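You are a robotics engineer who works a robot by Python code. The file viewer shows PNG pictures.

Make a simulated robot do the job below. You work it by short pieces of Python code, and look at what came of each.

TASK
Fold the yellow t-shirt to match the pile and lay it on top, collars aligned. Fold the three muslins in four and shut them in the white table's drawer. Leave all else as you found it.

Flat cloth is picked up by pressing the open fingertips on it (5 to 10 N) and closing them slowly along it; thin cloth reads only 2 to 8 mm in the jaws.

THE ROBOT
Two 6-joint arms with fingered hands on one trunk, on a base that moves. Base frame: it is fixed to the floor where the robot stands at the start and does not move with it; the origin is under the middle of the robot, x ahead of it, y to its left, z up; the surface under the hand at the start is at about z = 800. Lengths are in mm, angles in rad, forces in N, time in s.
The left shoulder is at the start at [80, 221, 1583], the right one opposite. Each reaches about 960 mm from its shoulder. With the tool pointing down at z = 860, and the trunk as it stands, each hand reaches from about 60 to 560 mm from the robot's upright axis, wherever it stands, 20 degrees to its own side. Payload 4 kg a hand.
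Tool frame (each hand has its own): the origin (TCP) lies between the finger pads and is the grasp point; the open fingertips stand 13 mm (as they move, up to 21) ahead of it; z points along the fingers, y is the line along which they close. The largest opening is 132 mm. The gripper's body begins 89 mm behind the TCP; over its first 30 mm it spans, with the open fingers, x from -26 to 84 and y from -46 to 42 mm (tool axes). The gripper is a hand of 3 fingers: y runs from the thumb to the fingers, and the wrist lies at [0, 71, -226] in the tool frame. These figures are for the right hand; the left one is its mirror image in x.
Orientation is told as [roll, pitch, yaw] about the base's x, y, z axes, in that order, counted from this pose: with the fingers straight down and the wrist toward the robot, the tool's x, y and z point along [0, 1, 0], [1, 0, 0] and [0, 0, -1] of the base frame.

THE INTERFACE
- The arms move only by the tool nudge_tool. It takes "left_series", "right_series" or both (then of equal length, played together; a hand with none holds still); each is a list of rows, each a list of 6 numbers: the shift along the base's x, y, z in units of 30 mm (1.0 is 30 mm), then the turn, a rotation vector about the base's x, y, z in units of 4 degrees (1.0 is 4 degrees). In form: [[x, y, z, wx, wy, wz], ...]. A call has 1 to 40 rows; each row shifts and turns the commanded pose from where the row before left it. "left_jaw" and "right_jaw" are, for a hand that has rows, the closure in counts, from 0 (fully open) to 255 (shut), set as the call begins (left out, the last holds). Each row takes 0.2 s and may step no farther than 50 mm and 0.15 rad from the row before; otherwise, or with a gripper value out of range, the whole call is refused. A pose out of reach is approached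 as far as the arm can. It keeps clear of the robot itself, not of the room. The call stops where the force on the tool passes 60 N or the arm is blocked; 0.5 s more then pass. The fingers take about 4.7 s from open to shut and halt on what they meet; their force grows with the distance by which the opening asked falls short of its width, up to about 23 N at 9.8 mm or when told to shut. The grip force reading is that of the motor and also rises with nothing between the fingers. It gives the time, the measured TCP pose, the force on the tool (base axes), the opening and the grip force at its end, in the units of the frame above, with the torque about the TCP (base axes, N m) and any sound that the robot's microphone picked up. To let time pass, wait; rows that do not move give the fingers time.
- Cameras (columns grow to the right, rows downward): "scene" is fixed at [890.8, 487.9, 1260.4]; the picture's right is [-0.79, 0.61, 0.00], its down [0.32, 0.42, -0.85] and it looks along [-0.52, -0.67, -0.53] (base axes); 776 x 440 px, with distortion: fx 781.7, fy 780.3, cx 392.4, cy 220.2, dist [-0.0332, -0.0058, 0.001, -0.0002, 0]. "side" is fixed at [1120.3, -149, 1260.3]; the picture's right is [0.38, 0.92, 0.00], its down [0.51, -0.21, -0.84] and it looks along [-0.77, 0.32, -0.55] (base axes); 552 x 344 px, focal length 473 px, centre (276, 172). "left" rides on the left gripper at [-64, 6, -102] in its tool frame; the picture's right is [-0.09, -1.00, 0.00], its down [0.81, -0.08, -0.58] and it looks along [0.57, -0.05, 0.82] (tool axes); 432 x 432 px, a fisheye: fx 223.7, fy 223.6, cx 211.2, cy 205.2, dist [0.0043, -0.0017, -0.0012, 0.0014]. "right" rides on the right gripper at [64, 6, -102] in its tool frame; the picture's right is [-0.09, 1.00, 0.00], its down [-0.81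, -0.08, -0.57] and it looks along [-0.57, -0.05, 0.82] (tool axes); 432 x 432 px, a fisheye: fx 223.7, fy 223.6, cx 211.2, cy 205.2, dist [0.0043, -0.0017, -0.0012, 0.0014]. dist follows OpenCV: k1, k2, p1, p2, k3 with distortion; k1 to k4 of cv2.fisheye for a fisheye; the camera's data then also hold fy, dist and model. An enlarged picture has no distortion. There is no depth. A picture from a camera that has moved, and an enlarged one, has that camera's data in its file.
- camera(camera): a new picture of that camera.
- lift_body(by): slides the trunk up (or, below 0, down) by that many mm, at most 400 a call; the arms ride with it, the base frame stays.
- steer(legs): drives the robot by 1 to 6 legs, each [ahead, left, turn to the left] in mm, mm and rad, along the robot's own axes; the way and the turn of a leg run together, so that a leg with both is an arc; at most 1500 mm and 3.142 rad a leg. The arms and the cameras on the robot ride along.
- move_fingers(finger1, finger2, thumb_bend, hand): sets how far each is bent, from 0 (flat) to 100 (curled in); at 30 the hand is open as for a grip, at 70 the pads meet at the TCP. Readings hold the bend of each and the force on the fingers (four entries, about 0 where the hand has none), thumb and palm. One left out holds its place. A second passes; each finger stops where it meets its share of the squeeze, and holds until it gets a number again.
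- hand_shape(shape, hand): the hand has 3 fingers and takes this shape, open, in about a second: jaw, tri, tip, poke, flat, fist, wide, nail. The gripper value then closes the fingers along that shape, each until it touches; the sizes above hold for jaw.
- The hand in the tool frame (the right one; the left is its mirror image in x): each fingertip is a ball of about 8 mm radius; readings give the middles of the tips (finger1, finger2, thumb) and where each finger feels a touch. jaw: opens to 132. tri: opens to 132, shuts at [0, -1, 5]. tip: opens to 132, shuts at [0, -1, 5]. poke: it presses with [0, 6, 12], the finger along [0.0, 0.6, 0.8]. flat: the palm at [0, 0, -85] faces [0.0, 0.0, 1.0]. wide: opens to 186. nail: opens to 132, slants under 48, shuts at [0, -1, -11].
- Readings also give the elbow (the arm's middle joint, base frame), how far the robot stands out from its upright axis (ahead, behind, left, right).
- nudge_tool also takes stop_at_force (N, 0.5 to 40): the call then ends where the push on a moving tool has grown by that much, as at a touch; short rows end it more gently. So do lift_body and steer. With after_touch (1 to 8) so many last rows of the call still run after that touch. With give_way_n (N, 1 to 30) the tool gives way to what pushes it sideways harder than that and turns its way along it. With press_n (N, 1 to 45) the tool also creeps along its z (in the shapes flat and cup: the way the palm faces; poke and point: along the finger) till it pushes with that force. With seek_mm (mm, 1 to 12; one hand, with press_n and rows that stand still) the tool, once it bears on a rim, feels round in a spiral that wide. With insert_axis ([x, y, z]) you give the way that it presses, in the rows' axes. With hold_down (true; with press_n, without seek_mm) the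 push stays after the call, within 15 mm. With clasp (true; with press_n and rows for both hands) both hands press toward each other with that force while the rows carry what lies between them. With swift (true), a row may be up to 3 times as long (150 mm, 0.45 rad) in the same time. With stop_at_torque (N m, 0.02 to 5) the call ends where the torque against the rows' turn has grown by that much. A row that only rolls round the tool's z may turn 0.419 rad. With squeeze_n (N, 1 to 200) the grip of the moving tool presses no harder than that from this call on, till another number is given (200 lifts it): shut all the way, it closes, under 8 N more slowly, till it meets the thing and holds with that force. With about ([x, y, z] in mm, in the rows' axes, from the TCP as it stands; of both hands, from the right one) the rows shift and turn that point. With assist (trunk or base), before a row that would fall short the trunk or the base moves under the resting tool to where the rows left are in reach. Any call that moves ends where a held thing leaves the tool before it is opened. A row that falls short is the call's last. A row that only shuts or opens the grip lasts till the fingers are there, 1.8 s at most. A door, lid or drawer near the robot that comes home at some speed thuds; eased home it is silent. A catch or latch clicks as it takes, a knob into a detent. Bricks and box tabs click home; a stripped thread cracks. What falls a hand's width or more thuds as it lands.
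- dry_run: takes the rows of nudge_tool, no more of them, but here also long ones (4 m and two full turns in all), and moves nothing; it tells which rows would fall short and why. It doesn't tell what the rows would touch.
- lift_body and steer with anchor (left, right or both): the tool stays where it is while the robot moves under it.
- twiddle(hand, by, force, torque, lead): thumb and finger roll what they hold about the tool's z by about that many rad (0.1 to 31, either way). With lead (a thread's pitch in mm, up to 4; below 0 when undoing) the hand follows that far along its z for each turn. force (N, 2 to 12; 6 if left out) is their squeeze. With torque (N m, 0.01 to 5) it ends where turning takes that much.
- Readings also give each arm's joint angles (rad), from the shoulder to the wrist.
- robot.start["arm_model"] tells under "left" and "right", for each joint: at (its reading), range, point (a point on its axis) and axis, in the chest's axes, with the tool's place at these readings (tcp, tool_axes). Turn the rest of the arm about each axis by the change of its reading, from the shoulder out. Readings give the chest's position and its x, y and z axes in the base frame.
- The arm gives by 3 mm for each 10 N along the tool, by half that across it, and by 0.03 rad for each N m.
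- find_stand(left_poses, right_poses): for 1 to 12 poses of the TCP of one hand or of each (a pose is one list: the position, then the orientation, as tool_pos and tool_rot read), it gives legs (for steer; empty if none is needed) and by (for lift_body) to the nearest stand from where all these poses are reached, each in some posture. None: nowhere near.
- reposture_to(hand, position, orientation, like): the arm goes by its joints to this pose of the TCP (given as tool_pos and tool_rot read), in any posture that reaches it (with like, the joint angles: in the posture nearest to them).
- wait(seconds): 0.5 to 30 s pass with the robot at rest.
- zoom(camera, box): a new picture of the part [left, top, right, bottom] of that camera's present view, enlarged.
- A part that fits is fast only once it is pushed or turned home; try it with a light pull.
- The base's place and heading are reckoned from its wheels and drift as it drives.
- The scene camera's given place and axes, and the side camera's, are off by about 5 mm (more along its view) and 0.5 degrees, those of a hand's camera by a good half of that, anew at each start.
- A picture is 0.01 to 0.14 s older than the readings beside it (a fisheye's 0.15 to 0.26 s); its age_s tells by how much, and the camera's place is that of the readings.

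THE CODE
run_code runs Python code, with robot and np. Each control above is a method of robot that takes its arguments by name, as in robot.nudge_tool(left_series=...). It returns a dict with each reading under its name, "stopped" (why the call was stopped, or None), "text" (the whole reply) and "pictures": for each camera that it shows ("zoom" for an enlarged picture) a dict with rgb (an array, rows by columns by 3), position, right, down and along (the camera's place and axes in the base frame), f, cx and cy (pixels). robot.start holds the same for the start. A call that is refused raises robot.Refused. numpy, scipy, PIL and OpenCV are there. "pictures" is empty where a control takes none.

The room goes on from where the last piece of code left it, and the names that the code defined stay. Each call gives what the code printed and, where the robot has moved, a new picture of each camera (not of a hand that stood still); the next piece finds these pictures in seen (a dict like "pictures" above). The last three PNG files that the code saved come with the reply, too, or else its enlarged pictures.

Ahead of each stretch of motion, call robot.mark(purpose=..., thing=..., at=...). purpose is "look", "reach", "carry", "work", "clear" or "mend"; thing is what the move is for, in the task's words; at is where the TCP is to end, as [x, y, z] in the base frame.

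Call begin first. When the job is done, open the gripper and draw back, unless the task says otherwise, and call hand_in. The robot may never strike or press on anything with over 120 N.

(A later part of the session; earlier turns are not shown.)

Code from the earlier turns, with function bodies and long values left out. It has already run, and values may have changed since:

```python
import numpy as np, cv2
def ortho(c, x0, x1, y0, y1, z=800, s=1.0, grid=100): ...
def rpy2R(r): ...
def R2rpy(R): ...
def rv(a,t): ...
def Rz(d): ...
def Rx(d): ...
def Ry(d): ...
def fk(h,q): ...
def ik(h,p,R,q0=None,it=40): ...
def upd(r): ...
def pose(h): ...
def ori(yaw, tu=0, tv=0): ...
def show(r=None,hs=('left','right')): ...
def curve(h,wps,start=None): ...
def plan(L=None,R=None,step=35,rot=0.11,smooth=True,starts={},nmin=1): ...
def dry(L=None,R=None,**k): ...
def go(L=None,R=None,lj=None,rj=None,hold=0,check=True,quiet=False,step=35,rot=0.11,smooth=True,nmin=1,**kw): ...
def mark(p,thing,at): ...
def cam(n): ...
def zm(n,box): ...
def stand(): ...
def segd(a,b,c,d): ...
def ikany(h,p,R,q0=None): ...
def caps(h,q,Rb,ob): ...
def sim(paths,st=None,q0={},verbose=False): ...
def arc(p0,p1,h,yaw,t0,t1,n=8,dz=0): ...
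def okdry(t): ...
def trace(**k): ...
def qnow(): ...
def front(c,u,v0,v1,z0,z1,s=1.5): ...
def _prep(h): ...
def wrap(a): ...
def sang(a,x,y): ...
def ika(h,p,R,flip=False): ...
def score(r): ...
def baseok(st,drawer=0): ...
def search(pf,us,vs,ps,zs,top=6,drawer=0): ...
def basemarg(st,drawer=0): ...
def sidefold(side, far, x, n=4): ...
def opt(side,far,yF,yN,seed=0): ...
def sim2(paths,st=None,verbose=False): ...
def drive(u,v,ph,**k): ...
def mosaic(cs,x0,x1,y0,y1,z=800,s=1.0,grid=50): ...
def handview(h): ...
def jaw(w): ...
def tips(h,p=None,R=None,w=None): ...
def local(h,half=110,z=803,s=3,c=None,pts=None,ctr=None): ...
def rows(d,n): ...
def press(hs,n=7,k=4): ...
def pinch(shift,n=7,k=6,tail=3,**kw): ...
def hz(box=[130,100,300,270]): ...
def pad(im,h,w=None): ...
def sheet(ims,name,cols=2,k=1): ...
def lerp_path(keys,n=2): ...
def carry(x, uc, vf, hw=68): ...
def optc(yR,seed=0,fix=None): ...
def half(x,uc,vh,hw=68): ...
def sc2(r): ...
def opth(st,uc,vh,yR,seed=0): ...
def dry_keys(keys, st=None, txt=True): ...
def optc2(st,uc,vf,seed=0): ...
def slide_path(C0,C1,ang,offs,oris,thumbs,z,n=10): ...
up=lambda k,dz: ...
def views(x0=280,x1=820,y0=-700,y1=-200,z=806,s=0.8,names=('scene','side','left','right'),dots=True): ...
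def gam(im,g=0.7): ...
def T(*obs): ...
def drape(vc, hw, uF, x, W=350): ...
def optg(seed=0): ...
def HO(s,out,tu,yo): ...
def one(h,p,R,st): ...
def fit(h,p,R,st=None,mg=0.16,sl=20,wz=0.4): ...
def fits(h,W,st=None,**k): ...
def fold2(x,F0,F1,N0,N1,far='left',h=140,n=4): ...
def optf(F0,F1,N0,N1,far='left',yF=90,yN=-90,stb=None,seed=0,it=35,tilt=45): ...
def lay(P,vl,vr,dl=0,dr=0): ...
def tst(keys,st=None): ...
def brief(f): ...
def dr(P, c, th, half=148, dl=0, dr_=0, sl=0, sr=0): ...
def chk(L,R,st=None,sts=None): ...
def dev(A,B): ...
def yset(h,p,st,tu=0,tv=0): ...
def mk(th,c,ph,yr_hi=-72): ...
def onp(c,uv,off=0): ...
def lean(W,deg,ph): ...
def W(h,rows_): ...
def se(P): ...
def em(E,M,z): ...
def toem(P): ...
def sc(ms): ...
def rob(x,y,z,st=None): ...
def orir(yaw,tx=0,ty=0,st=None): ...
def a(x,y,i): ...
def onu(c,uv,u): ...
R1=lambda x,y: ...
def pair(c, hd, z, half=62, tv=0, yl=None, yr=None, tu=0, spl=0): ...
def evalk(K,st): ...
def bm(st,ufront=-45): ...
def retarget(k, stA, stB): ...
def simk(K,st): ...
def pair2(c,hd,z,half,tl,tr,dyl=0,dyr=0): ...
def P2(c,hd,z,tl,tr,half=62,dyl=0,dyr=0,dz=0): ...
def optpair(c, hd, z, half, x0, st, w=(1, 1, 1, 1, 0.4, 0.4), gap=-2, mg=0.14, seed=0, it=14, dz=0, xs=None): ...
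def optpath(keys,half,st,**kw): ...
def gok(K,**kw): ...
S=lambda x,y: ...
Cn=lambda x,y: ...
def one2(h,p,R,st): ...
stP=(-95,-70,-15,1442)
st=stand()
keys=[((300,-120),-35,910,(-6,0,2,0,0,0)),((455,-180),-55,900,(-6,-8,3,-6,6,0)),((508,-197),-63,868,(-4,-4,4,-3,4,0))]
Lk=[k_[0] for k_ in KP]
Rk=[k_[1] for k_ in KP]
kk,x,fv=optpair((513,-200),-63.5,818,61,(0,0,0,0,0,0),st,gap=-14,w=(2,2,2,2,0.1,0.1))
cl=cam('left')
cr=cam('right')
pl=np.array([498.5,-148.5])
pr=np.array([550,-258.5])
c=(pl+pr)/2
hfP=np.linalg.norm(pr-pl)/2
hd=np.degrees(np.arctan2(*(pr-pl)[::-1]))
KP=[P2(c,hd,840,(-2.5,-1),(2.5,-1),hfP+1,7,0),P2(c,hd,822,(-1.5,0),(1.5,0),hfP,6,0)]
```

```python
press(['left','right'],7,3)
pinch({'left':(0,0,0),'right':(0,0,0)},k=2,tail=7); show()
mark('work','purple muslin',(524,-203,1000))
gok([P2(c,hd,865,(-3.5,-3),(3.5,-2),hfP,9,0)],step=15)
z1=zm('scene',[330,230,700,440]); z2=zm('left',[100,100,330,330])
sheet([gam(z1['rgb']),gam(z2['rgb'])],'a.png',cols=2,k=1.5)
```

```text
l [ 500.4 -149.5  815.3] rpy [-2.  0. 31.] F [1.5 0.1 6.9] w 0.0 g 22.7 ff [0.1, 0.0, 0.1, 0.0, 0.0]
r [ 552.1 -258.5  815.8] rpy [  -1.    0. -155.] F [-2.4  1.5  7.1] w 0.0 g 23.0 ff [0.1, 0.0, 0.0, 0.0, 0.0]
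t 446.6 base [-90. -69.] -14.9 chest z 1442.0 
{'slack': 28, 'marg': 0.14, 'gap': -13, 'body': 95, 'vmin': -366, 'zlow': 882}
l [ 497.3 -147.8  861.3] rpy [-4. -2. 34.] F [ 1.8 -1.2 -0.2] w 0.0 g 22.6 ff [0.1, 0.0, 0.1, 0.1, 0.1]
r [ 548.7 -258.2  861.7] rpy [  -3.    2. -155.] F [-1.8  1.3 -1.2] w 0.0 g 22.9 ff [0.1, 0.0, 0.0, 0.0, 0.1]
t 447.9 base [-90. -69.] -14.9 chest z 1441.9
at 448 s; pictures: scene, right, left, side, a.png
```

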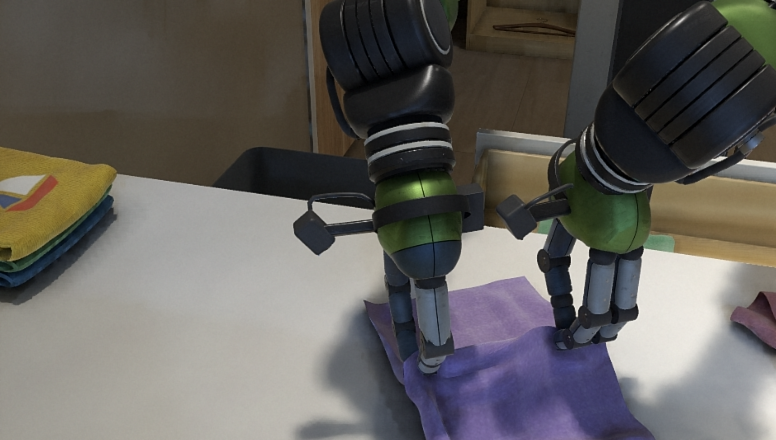

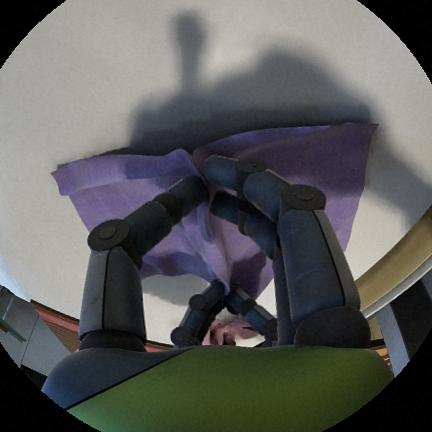

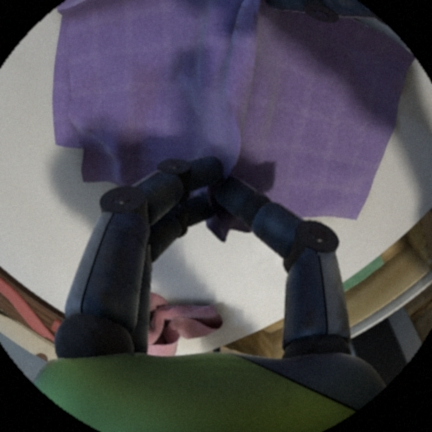

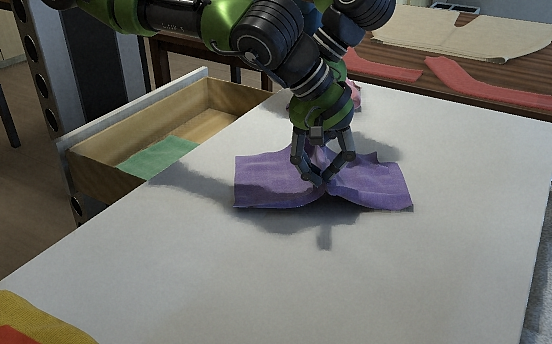

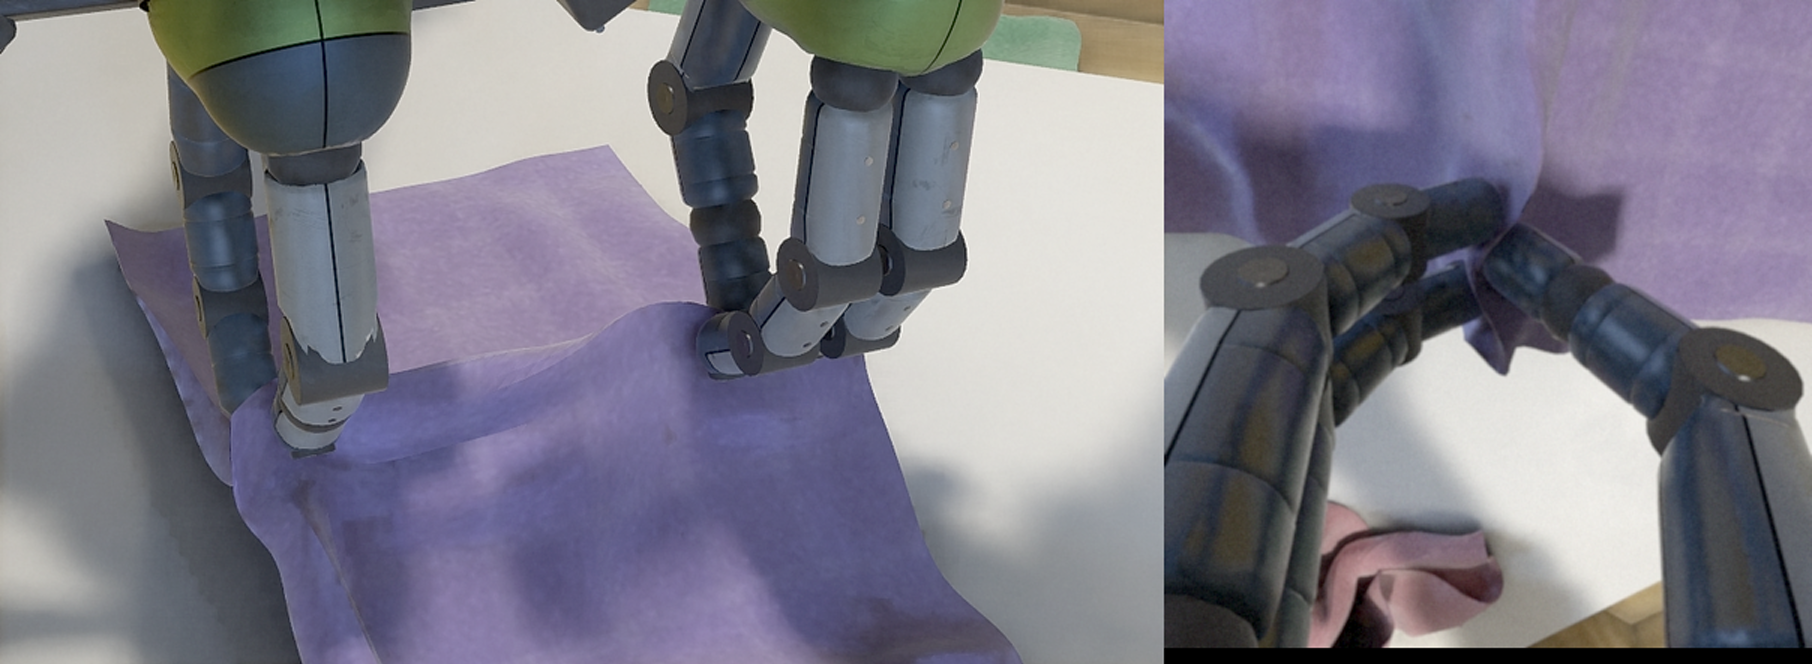

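```python
upd(robot.lift_body(by=140)); show()
z1=zm('side',[250,60,410,230]); z2=zm('scene',[330,120,700,440])
sheet([gam(z1['rgb']),gam(z2['rgb'])],'a.png',cols=2,k=1.4)
```

```text
l [ 497.2 -148.  1000. ] rpy [-4. -2. 34.] F [ 2.2 -1.5  0.2] w 0.0 g 23.5 ff [0.0, 0.1, 0.0, 0.1, 0.0]
r [ 549.  -258.7 1000.4] rpy [  -3.    2. -155.] F [-2.4  1.7 -0.5] w 0.0 g 23.6 ff [0.1, 0.0, 0.1, 0.0, 0.1]
t 450.3 base [-90. -69.] -14.9 chest z 1581.6
at 451 s; pictures: scene, right, left, side, a.png
```

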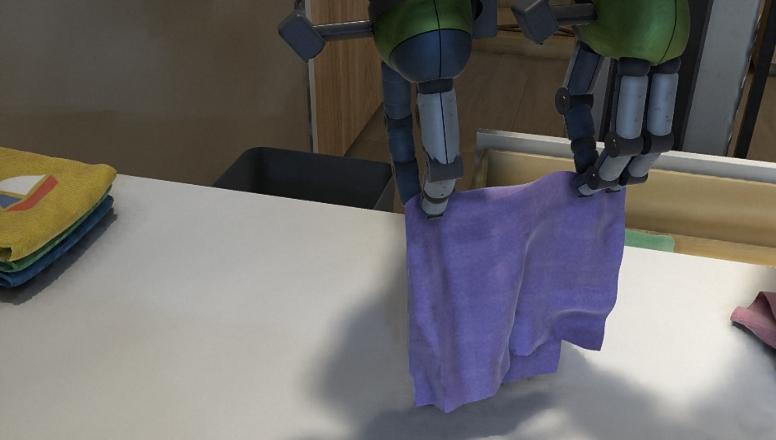

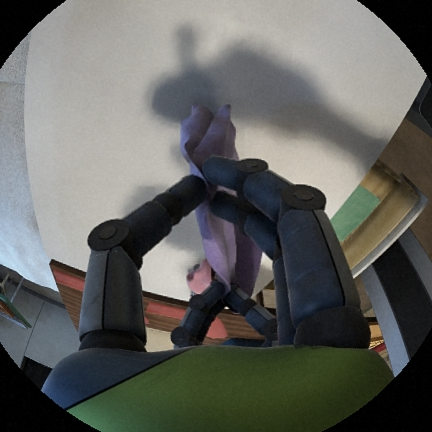

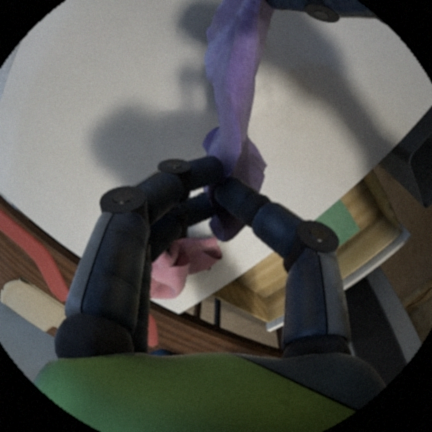

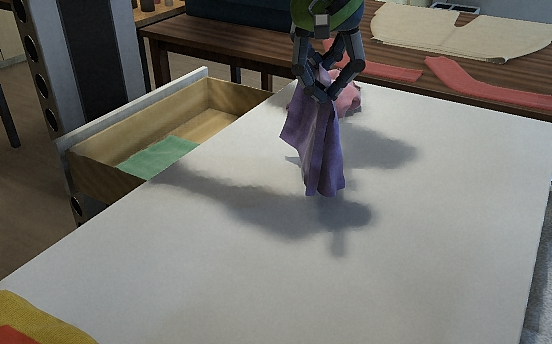

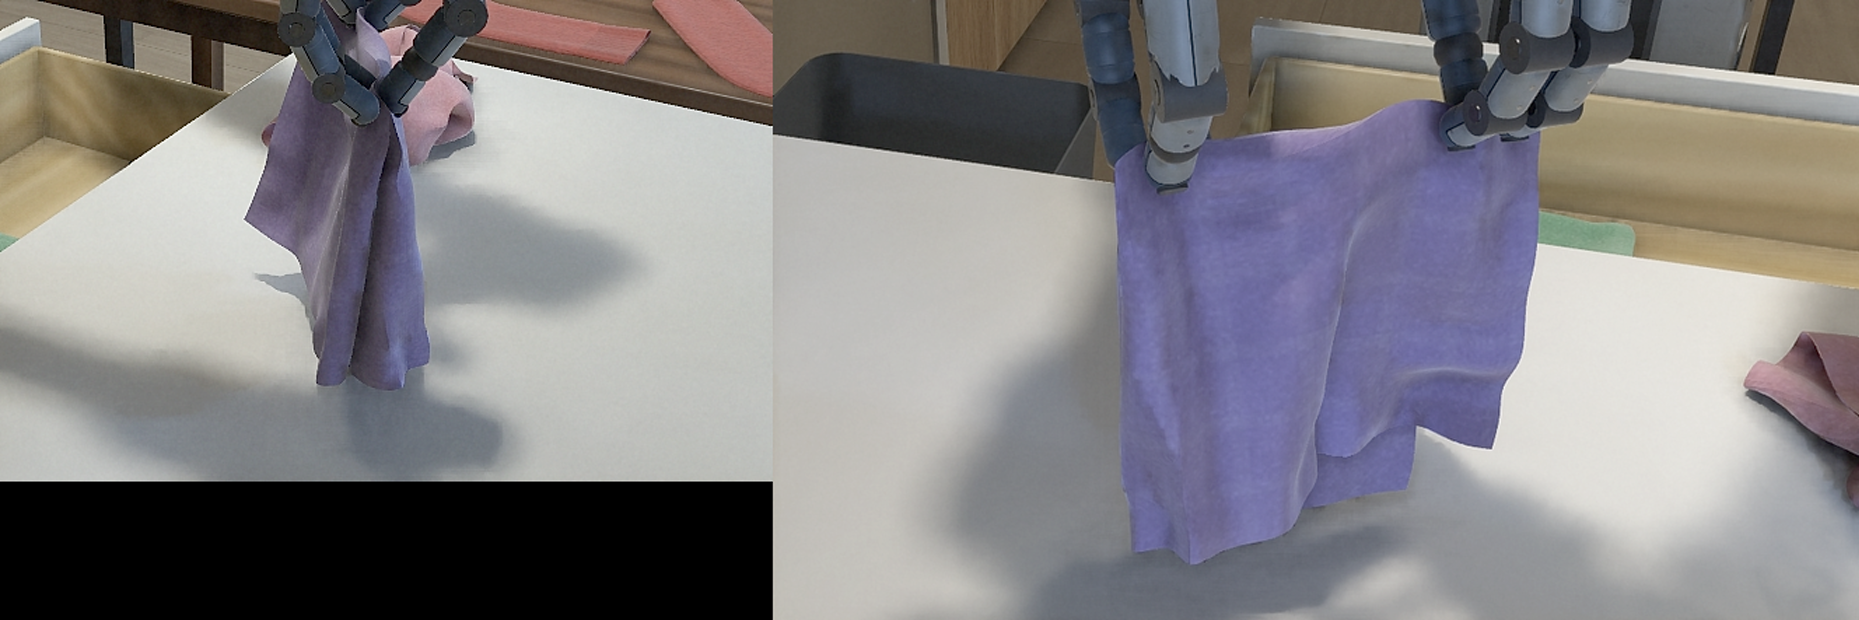

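```python
hf=hfP-0.5
def layA(uc,ve=-4,zf=692,v0=168,zt=824):
    return [P2(c_,-1.3,z,tl,tr,hf) for c_,z,tl,tr in [((uc,v0),zt+11,(-5,0),(4.5,0)),((uc,v0-18),zt-12,(-5,-2),(4.5,-2)),((uc,v0-55),zt-21,(-4.5,-6),(4.5,-6)),((uc-1,ve+64),zf+73,(-4,-12),(4.5,-12)),((uc-2,ve+16),zf+24,(-4,-19),(4,-19)),((uc-2,ve),zf,(-4,-23),(4,-22))]]
Kn=layA(100)
res=[]
for s_ in [(u0,v0,p,1442) for u0 in (-230,-200,-170,-140,-115) for v0 in (-90,-60,-30,0,30) for p in (-8,0,8,15,22)]:
    b=bm(s_)
    if b[0]<25 or b[1]<35: continue
    m1=evalk(Kn,s_); res.append((round(float(sc(m1)),2),s_,b,m1.min(0).round(2).tolist(),simk(Kn,s_)['gap']))
for r in sorted(res,reverse=True)[:12]: print(r)
```

```text
(0.35, (-140, 30, 15, 1442), (180, 81), [0.37, 112.09, 21.92], -6)
(0.35, (-140, 0, 22, 1442), (198, 72), [0.42, 118.04, 9.19], -6)
(0.35, (-140, 0, 15, 1442), (188, 86), [0.36, 124.4, 38.08], -6)
(0.35, (-140, -30, 22, 1442), (209, 83), [0.37, 129.71, 31.26], -6)
(0.35, (-140, -30, 15, 1442), (196, 94), [0.36, 121.79, 39.35], -6)
(0.35, (-170, 30, 22, 1442), (214, 94), [0.5, 95.55, 8.7], -6)
(0.35, (-170, 30, 15, 1442), (209, 111), [0.45, 104.45, 37.14], -6)
(0.35, (-170, 30, 8, 1442), (197, 127), [0.37, 106.92, 60.55], -6)
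(0.35, (-170, 0, 22, 1442), (225, 100), [0.46, 108.91, 22.26], -6)
(0.35, (-170, 0, 15, 1442), (217, 115), [0.45, 114.91, 48.58], -6)
(0.35, (-170, 0, 8, 1442), (202, 130), [0.37, 105.12, 46.35], -6)
(0.35, (-170, -30, 22, 1442), (223, 111), [0.36, 121.06, 36.48], -6)
at 451 s; pictures: none, as the robot has not moved
```

```python
stA=(-150,-20,15,1442); st=stand()
sim2({'left':[k_[0] for k_ in Kn]},stA,True)
stAH=(-150,-20,15,st[3])
kend,x,_=optpair((105,135),-1.3,998,hf,(-6,0,4.5,0,0,0),stAH,gap=0); print(x.round())
kend=tuple(retarget(k_,stAH,st) for k_ in kend); print(kend[0][0],kend[1][0])
keys=[((460,-175),-56,1008,(-5,-3,4,-2,6,0)),((340,-115),-42,1008,(-5,0,4,0,2,0))]
KC=optpath(keys,hf,st,gap=0)+[kend]
gok(KC,step=30)
mark('carry','purple muslin',(100,-4,692))
drive(*stA[:3])
cl=cam('left'); cr=cam('right')
sheet([gam(ortho(cr,-120,320,-360,260,z=750,s=1.5,grid=50)),gam(ortho(cl,-120,320,-360,260,z=750,s=1.5,grid=50))],'b.png',cols=2)
```

```text
l [ 40. 169. 835.] [-0.09 -0.62  0.    2.14  0.7  -1.59  1.33] sl 308 m 0.42 el [-313.  182. 1114.]
l [ 40. 151. 812.] [-0.26 -0.62  0.    2.07  0.67 -1.43  1.43] sl 289 m 0.49 el [-314.  214. 1114.]
l [ 40. 114. 803.] [-0.59 -0.58  0.    2.05  0.57 -1.25  1.73] sl 281 m 0.52 el [-295.  271. 1108.]
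l [ 39.  61. 765.] [-0.97 -0.46  0.    1.88  0.38 -1.08  2.1 ] sl 234 m 0.69 el [-230.  299. 1089.]
l [ 38.  13. 716.] [-1.2  -0.28  0.    1.6   0.21 -1.    2.38] sl 166 m 0.62 el [-169.  268. 1071.]
l [ 38.  -3. 692.] [-1.27 -0.19  0.    1.45  0.14 -0.98  2.47] sl 132 m 0.53 el [-147.  241. 1067.]
[-7.  0.  5.  0.  1.  1.]
[156.63773133 -30.77071185 998.        ] [259.69152618 -93.14256195 998.        ]
(460, -175) -56 1008 [-6. -5.  4. -2.  7. -0.] 0.01 [  0.16 103.22 135.09] 0
(340, -115) -42 1008 [-6.  1.  5. -1.  3.  0.] 0.01 [  0.21 168.02  80.79] 1
{'slack': 60, 'marg': 0.14, 'gap': -4, 'body': 52, 'vmin': -366, 'zlow': 1064}
l [156.2 -29.5 999.4] rpy [-7.  0. 59.] F [ 2.2 -0.3 -0.3] w 0.0 g 23.0 ff [0.0, 0.1, 0.2, 0.1, 0.0]
r [258.5 -93.4 999.5] rpy [  -5.    0. -120.] F [-2.2  0.  -0.9] w 0.0 g 23.4 ff [0.1, 0.0, 0.0, 0.0, 0.0]
t 454.8 base [-90. -69.] -14.9 chest z 1581.7 
l [ 46.  134.2 999.5] rpy [-7.  0. 88.] F [ 2.   1.3 -0.1] w 0.0 g 23.1 ff [0.1, 0.0, 0.0, 0.1, 0.0]
r [167.  128.  999.2] rpy [ -5.   0. -91.] F [-2.6 -0.8 -0.3] w 0.0 g 22.9 ff [0.0, 0.0, 0.1, 0.0, 0.1]
t 457.0 base [-153.  -23.] 13.7 chest z 1581.6
at 457 s; pictures: scene, right, left, side, b.png
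```

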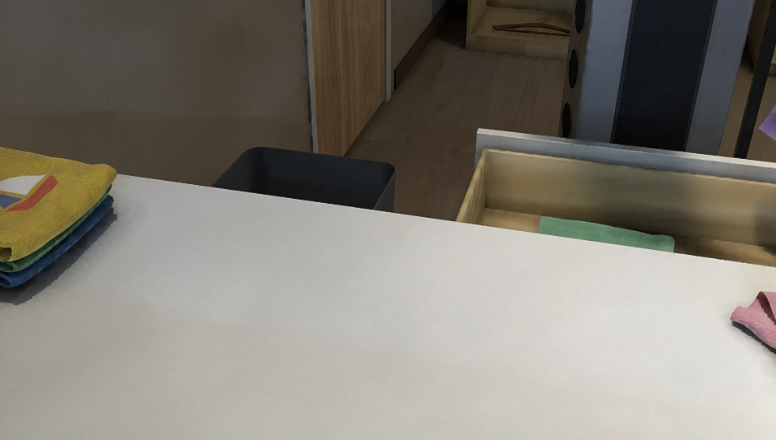

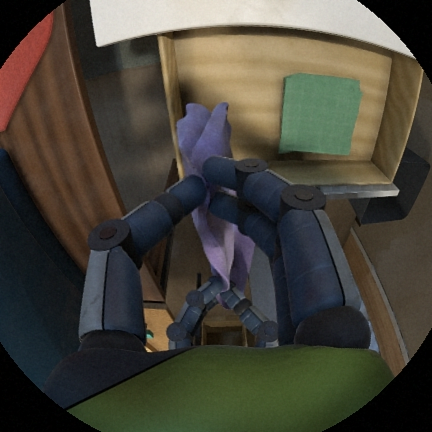

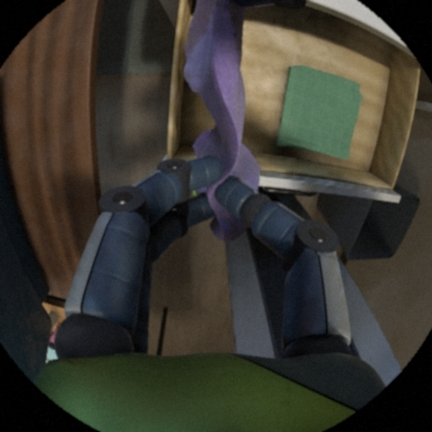

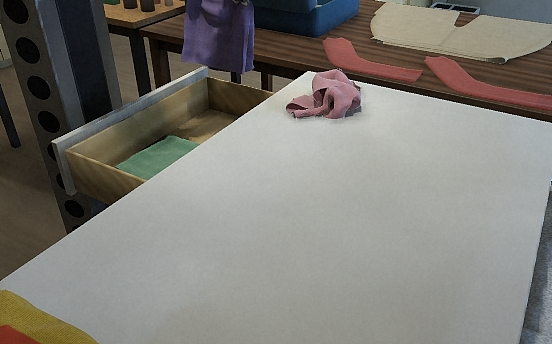

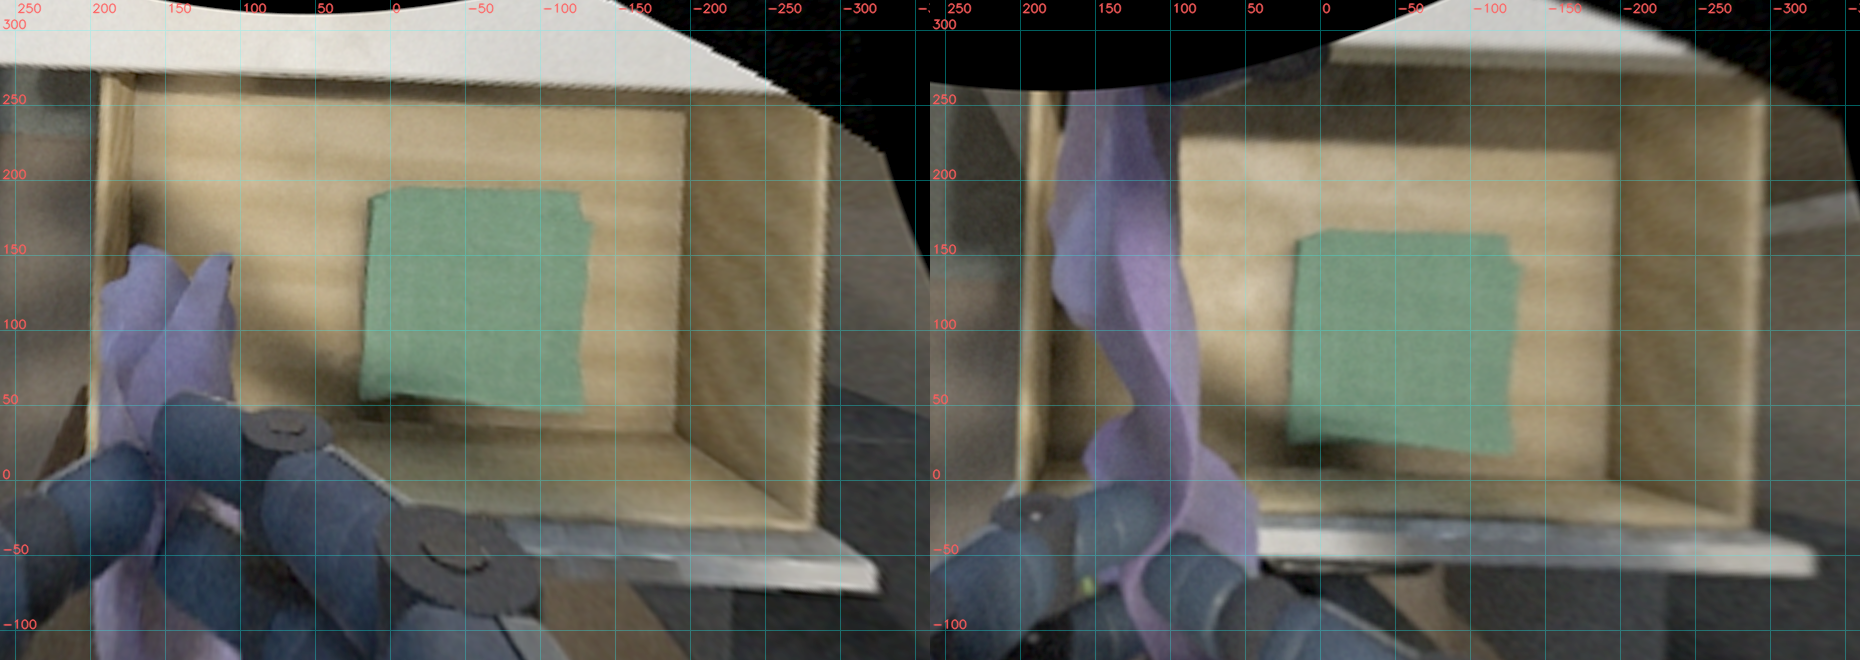

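```python
s1=zm('side',[160,0,290,100]); l1=zm('left',[150,100,310,260]); c1=zm('scene',[700,80,776,160])
sheet([gam(s1['rgb']),gam(l1['rgb']),gam(c1['rgb'])],'a.png',cols=2,k=1.5)
```

```text
at 458 s; pictures: a.png
```

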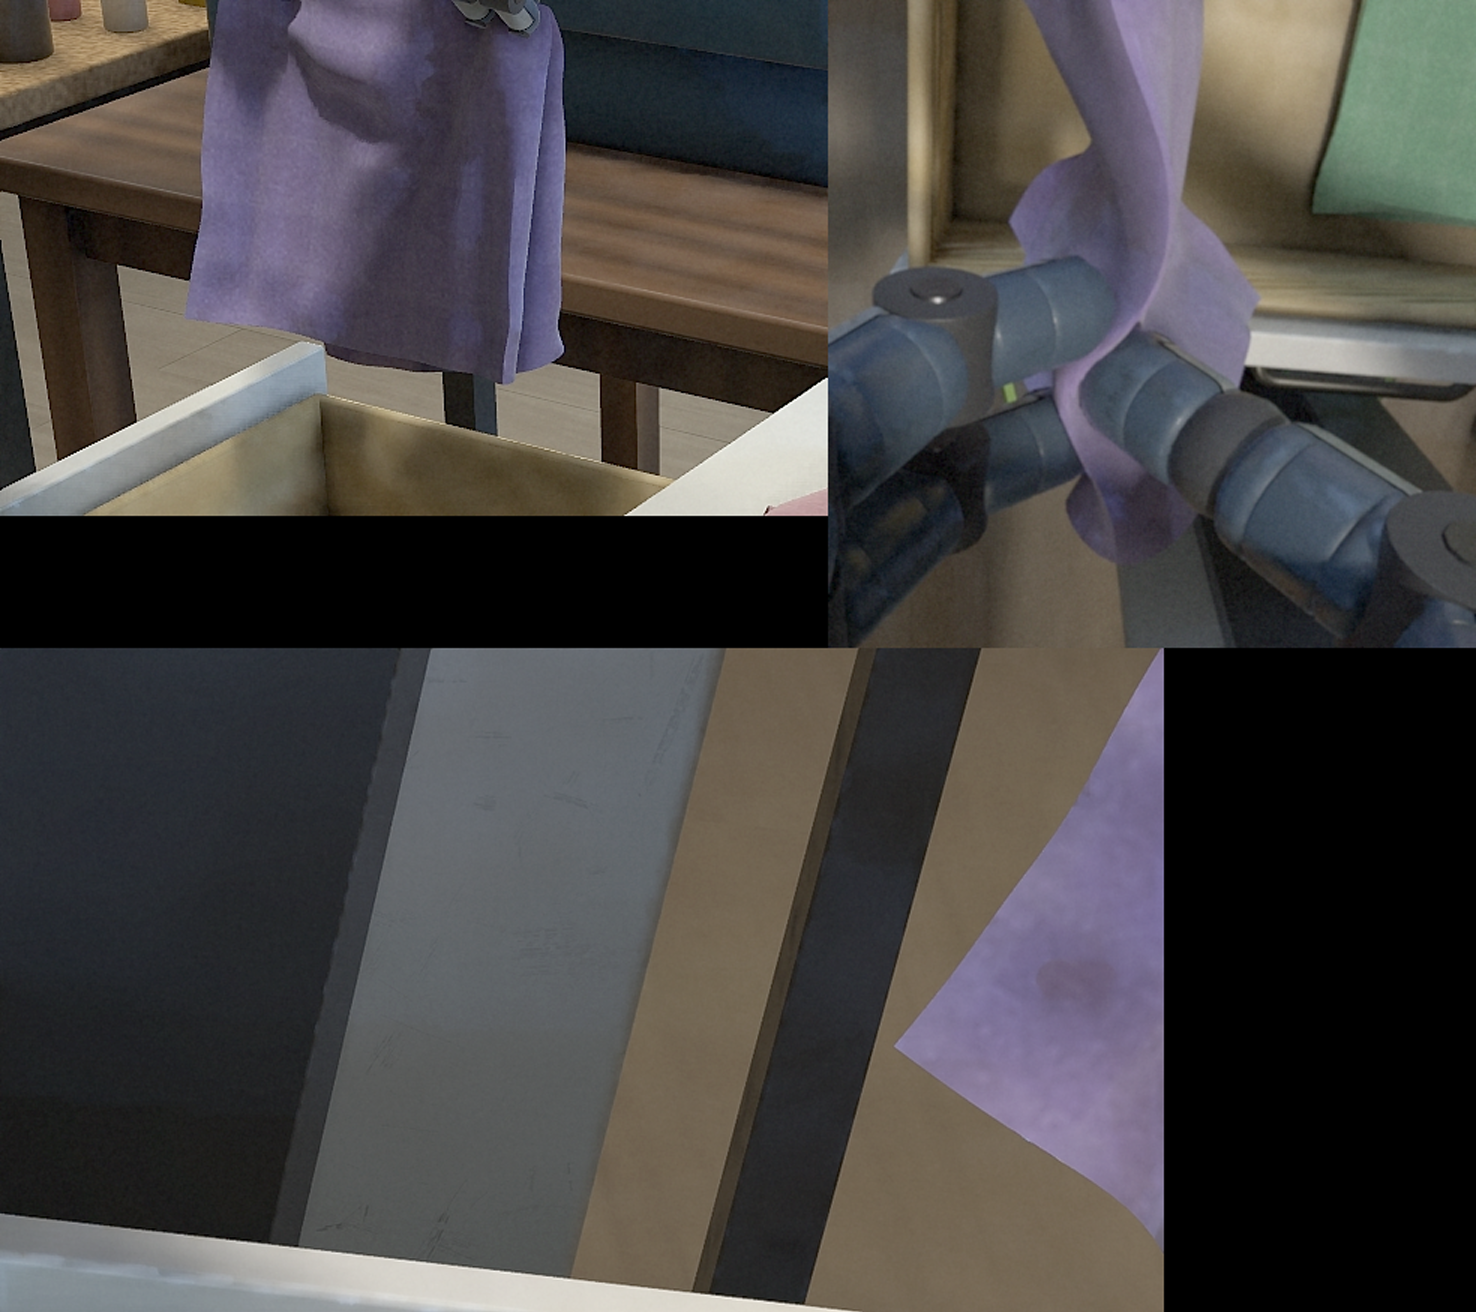

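```python
T((s1,(186/1.5,319/1.5)),(c1,(895/1.5,(1046-648)/1.5)))
upd(robot.lift_body(by=-140)); show()
KA=[P2(c_,-1.3,z,tl,tr,hf) for c_,z,tl,tr in [((108,160),845,(-6,0),(4.5,0)),((108,160),820,(-5,-1),(4.5,-1)),((107,135),797,(-5,-3),(4.5,-3)),((105,85),782,(-4.5,-8),(4.5,-8))]]
gok(KA,step=18)
s2=zm('side',[140,40,290,180]); l2=zm('left',[90,60,310,280]); r2=zm('right',[100,60,300,260])
sheet([gam(s2['rgb']),gam(l2['rgb']),gam(r2['rgb'])],'a.png',cols=3,k=1.35)
```

```text
[ 25.  61. 843.] [0.2, 0.2]
l [ 45.2 134.3 860.2] rpy [-7.  0. 88.] F [ 2.3  1.2 -0.1] w 0.0 g 23.4 ff [0.1, 0.0, 0.0, 0.0, 0.0]
r [166.  128.9 860.2] rpy [ -5.   0. -91.] F [-2.5 -0.5 -0.2] w 0.0 g 22.9 ff [0.1, 0.1, 0.0, 0.0, 0.1]
t 460.4 base [-153.  -23.] 13.7 chest z 1441.7 
{'slack': 177, 'marg': 0.34, 'gap': -4, 'body': 51, 'vmin': -309, 'zlow': 848}
l [ 44.6  86.4 781.9] rpy [-4. -8. 89.] F [ 2.   1.4 -0.6] w 0.0 g 22.6 ff [0.0, 0.0, 0.0, 0.0, 0.0]
r [164.9  82.7 781.5] rpy [ -5.   8. -91.] F [-2.3 -1.3 -0.6] w 0.0 g 23.1 ff [0.1, 0.1, 0.0, 0.0, 0.1]
t 463.0 base [-153.  -23.] 13.7 chest z 1441.7
at 463 s; pictures: scene, right, left, side, a.png
```

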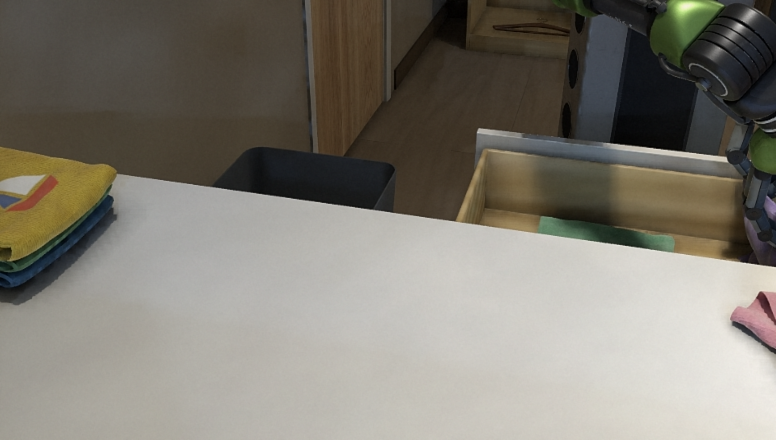

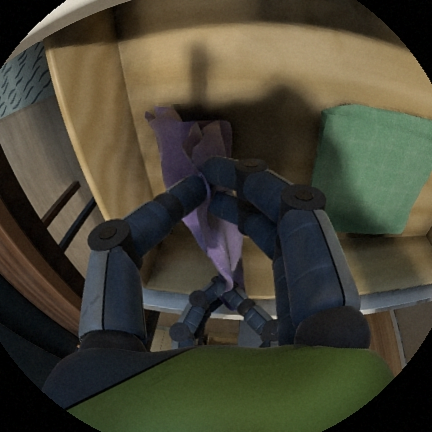

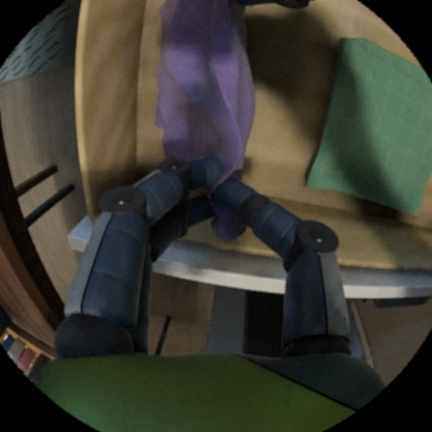

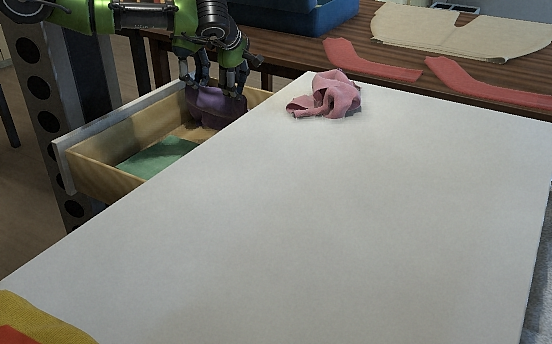

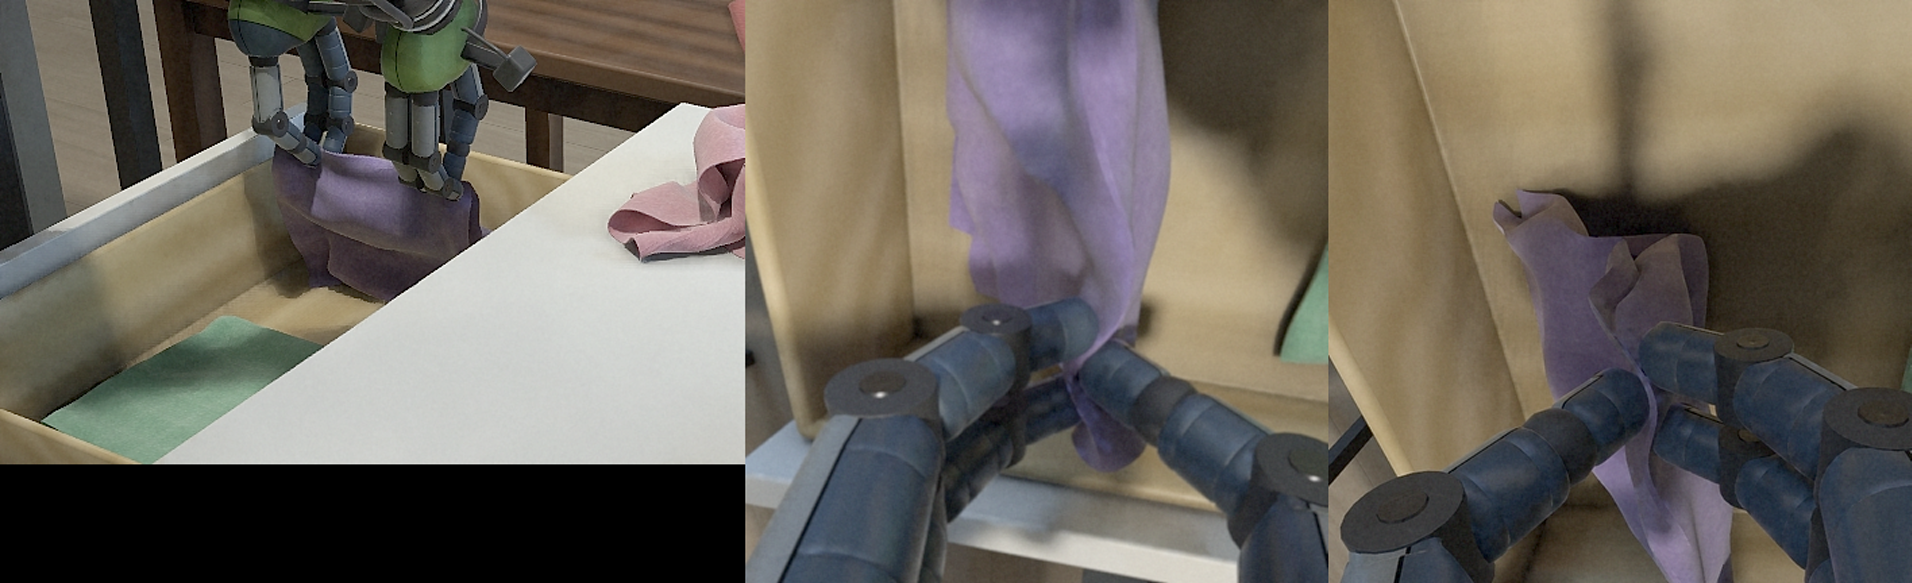

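```python
s2=zm('side',[180,85,250,140]); r2=zm('right',[135,95,245,205])
sheet([gam(gam(s2['rgb'])),gam(gam(r2['rgb']))],'a.png',cols=2,k=1.9)
```

```text
at 463 s; pictures: a.png
```

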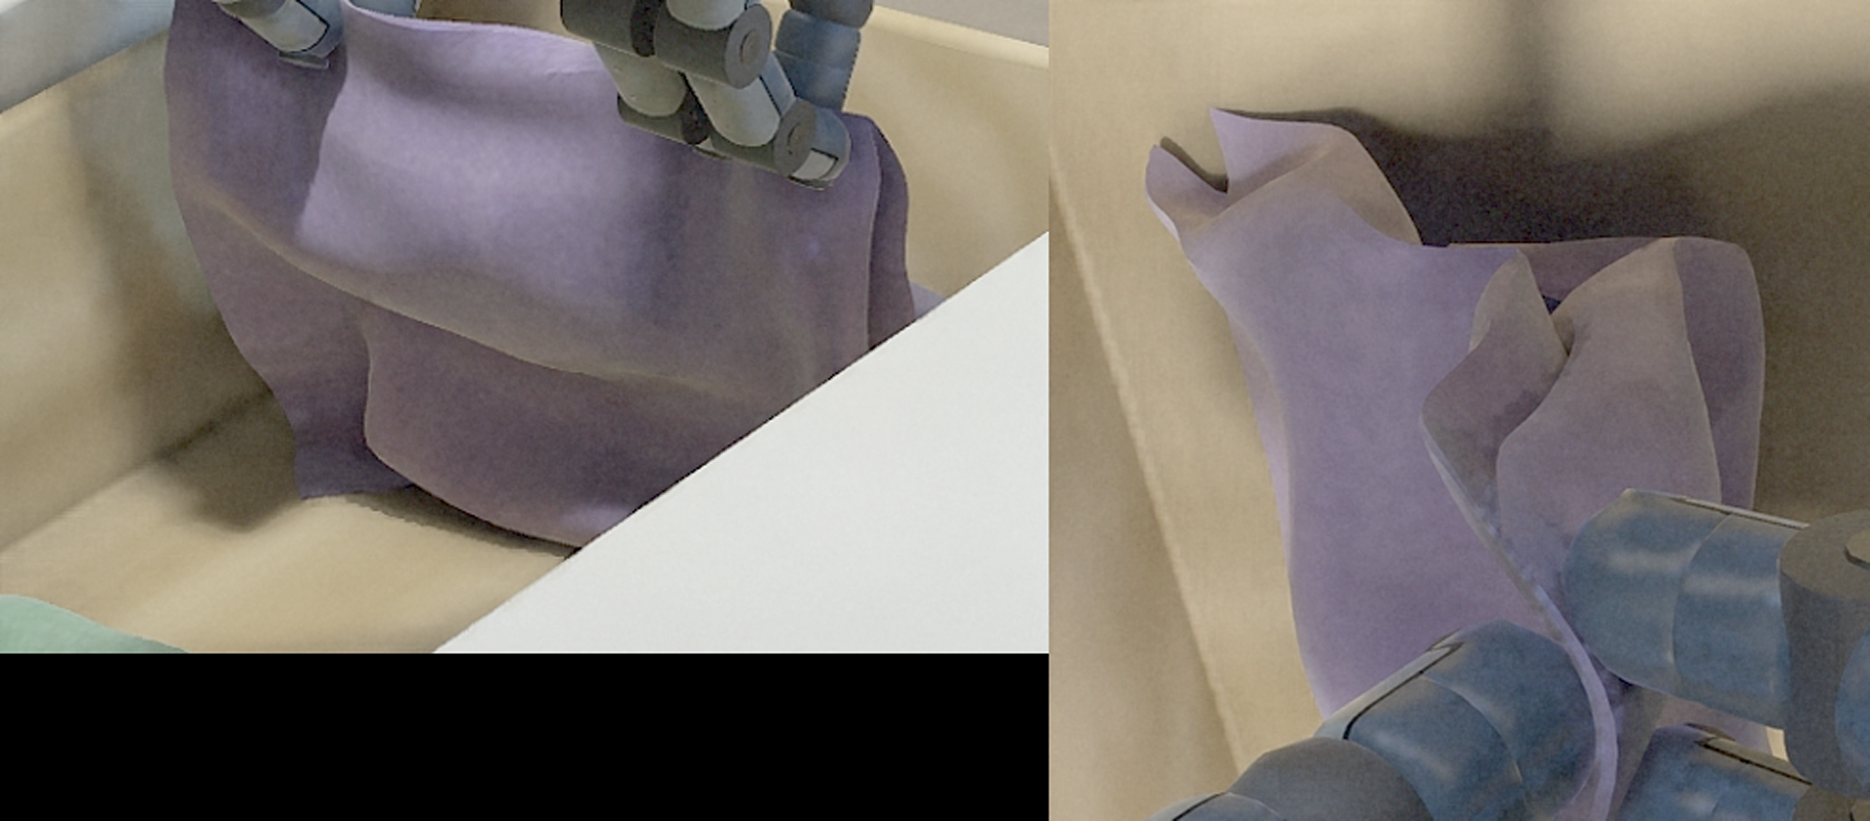

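```python
KA=[P2(c_,-1.3,z,tl,tr,hf,dz=dz_) for c_,z,tl,tr,dz_ in [((105,72),803,(-4.5,-8),(4.5,-8),-8),((104,45),800,(-4.5,-9),(4.5,-9),-10)]]
gok(KA,step=15)
s2=zm('side',[165,85,250,150]); r2=zm('right',[115,75,255,215]); l2=zm('left',[110,60,290,240])
sheet([gam(gam(s2['rgb'])),gam(gam(r2['rgb'])),gam(gam(l2['rgb']))],'a.png',cols=3,k=1.38)
```

```text
{'slack': 189, 'marg': 0.53, 'gap': -4, 'body': 45, 'vmin': -324, 'zlow': 847}
l [ 44.2  46.2 804.5] rpy [-4. -9. 89.] F [ 1.9  1.6 -0.7] w 0.0 g 22.2 ff [0.1, 0.1, 0.0, 0.0, 0.0]
r [164.2  43.1 795.3] rpy [ -4.   9. -91.] F [-3.  -0.8 -0.9] w 0.0 g 22.6 ff [0.1, 0.0, 0.0, 0.0, 0.1]
t 464.6 base [-153.  -23.] 13.7 chest z 1441.7
at 465 s; pictures: scene, right, left, side, a.png
```

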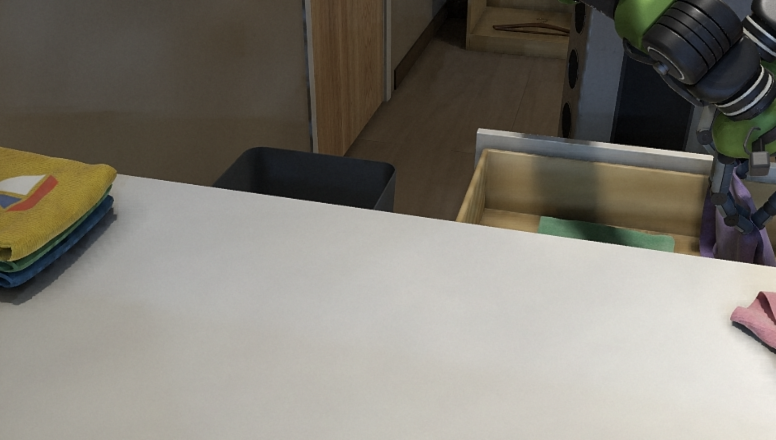

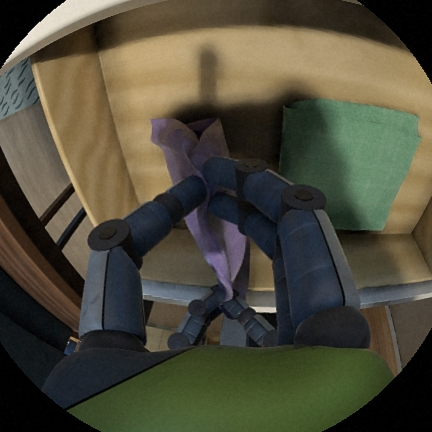

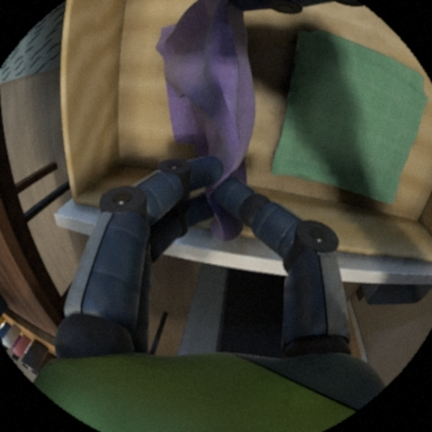

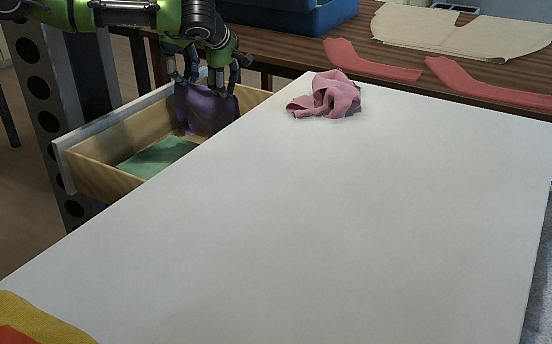

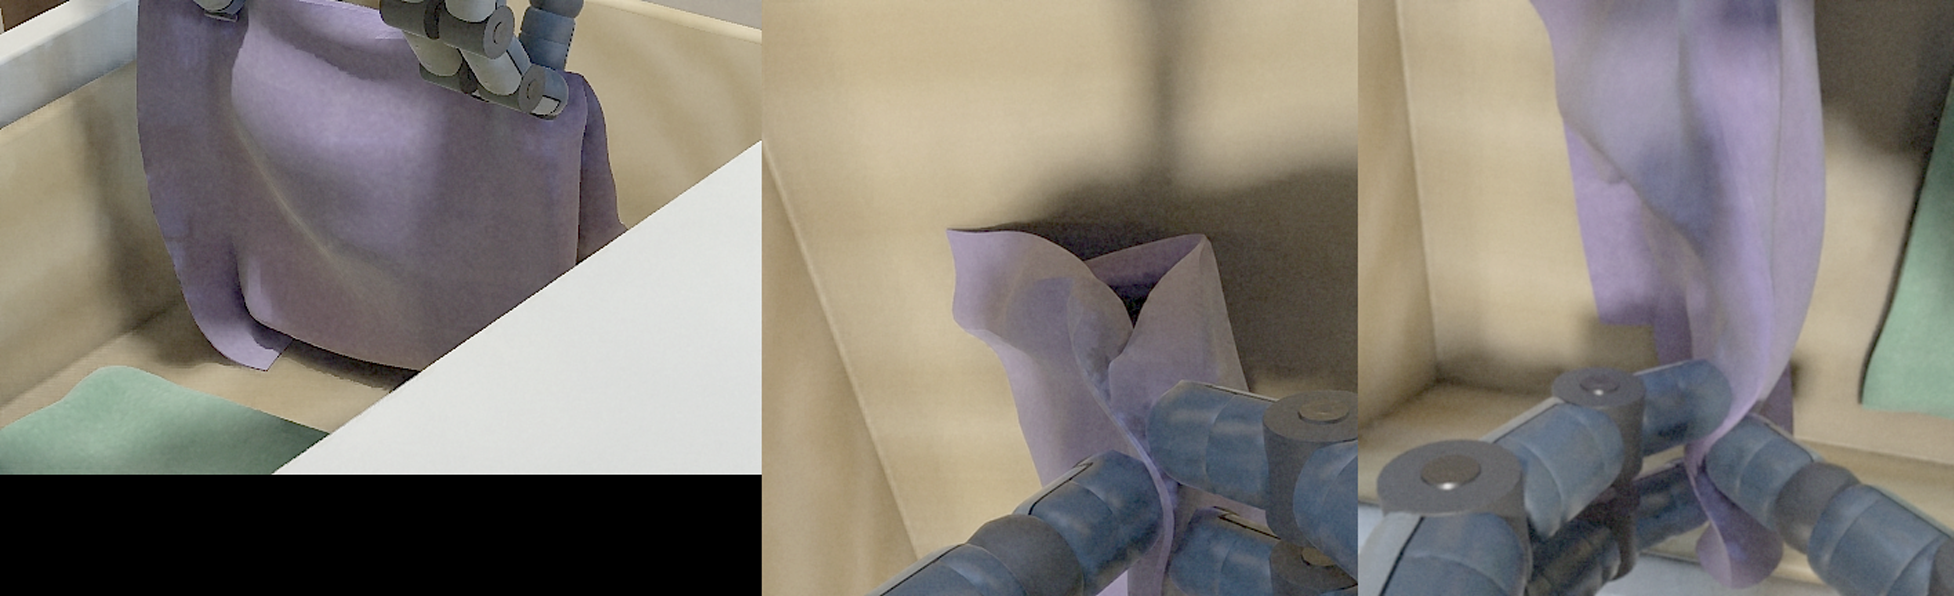

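```python
KA=[P2((104,50),-1.3,812,(-4.5,-14),(4.5,-9),hf,dyl=-20,dz=-16),P2((104,38),-1.3,808,(-4.5,-20),(4.5,-11),hf,dyl=-35,dz=-20)]
gok(KA,step=10,hold=1)
s2=zm('side',[165,85,250,150]); r2=zm('right',[115,75,255,215]); l2=zm('left',[110,80,310,280])
sheet([gam(gam(s2['rgb'])),gam(gam(r2['rgb'])),gam(gam(l2['rgb']))],'a.png',cols=3,k=1.38)
```

```text
{'slack': 215, 'marg': 0.33, 'gap': -7, 'body': 39, 'vmin': -325, 'zlow': 861}
l [ 45.6  39.4 818. ] rpy [  8. -19.  52.] F [ 7.4  2.5 -1.7] w 0.0 g 23.1 ff [0.0, 0.1, 0.0, 0.0, 0.0]
r [162.4  36.6 797.4] rpy [ -5.  11. -92.] F [-8.3 -2.1  0. ] w 0.0 g 22.8 ff [0.0, 0.0, 0.0, 0.0, 0.0]
t 466.4 base [-153.  -23.] 13.7 chest z 1441.7
at 467 s; pictures: scene, right, left, side, a.png
```

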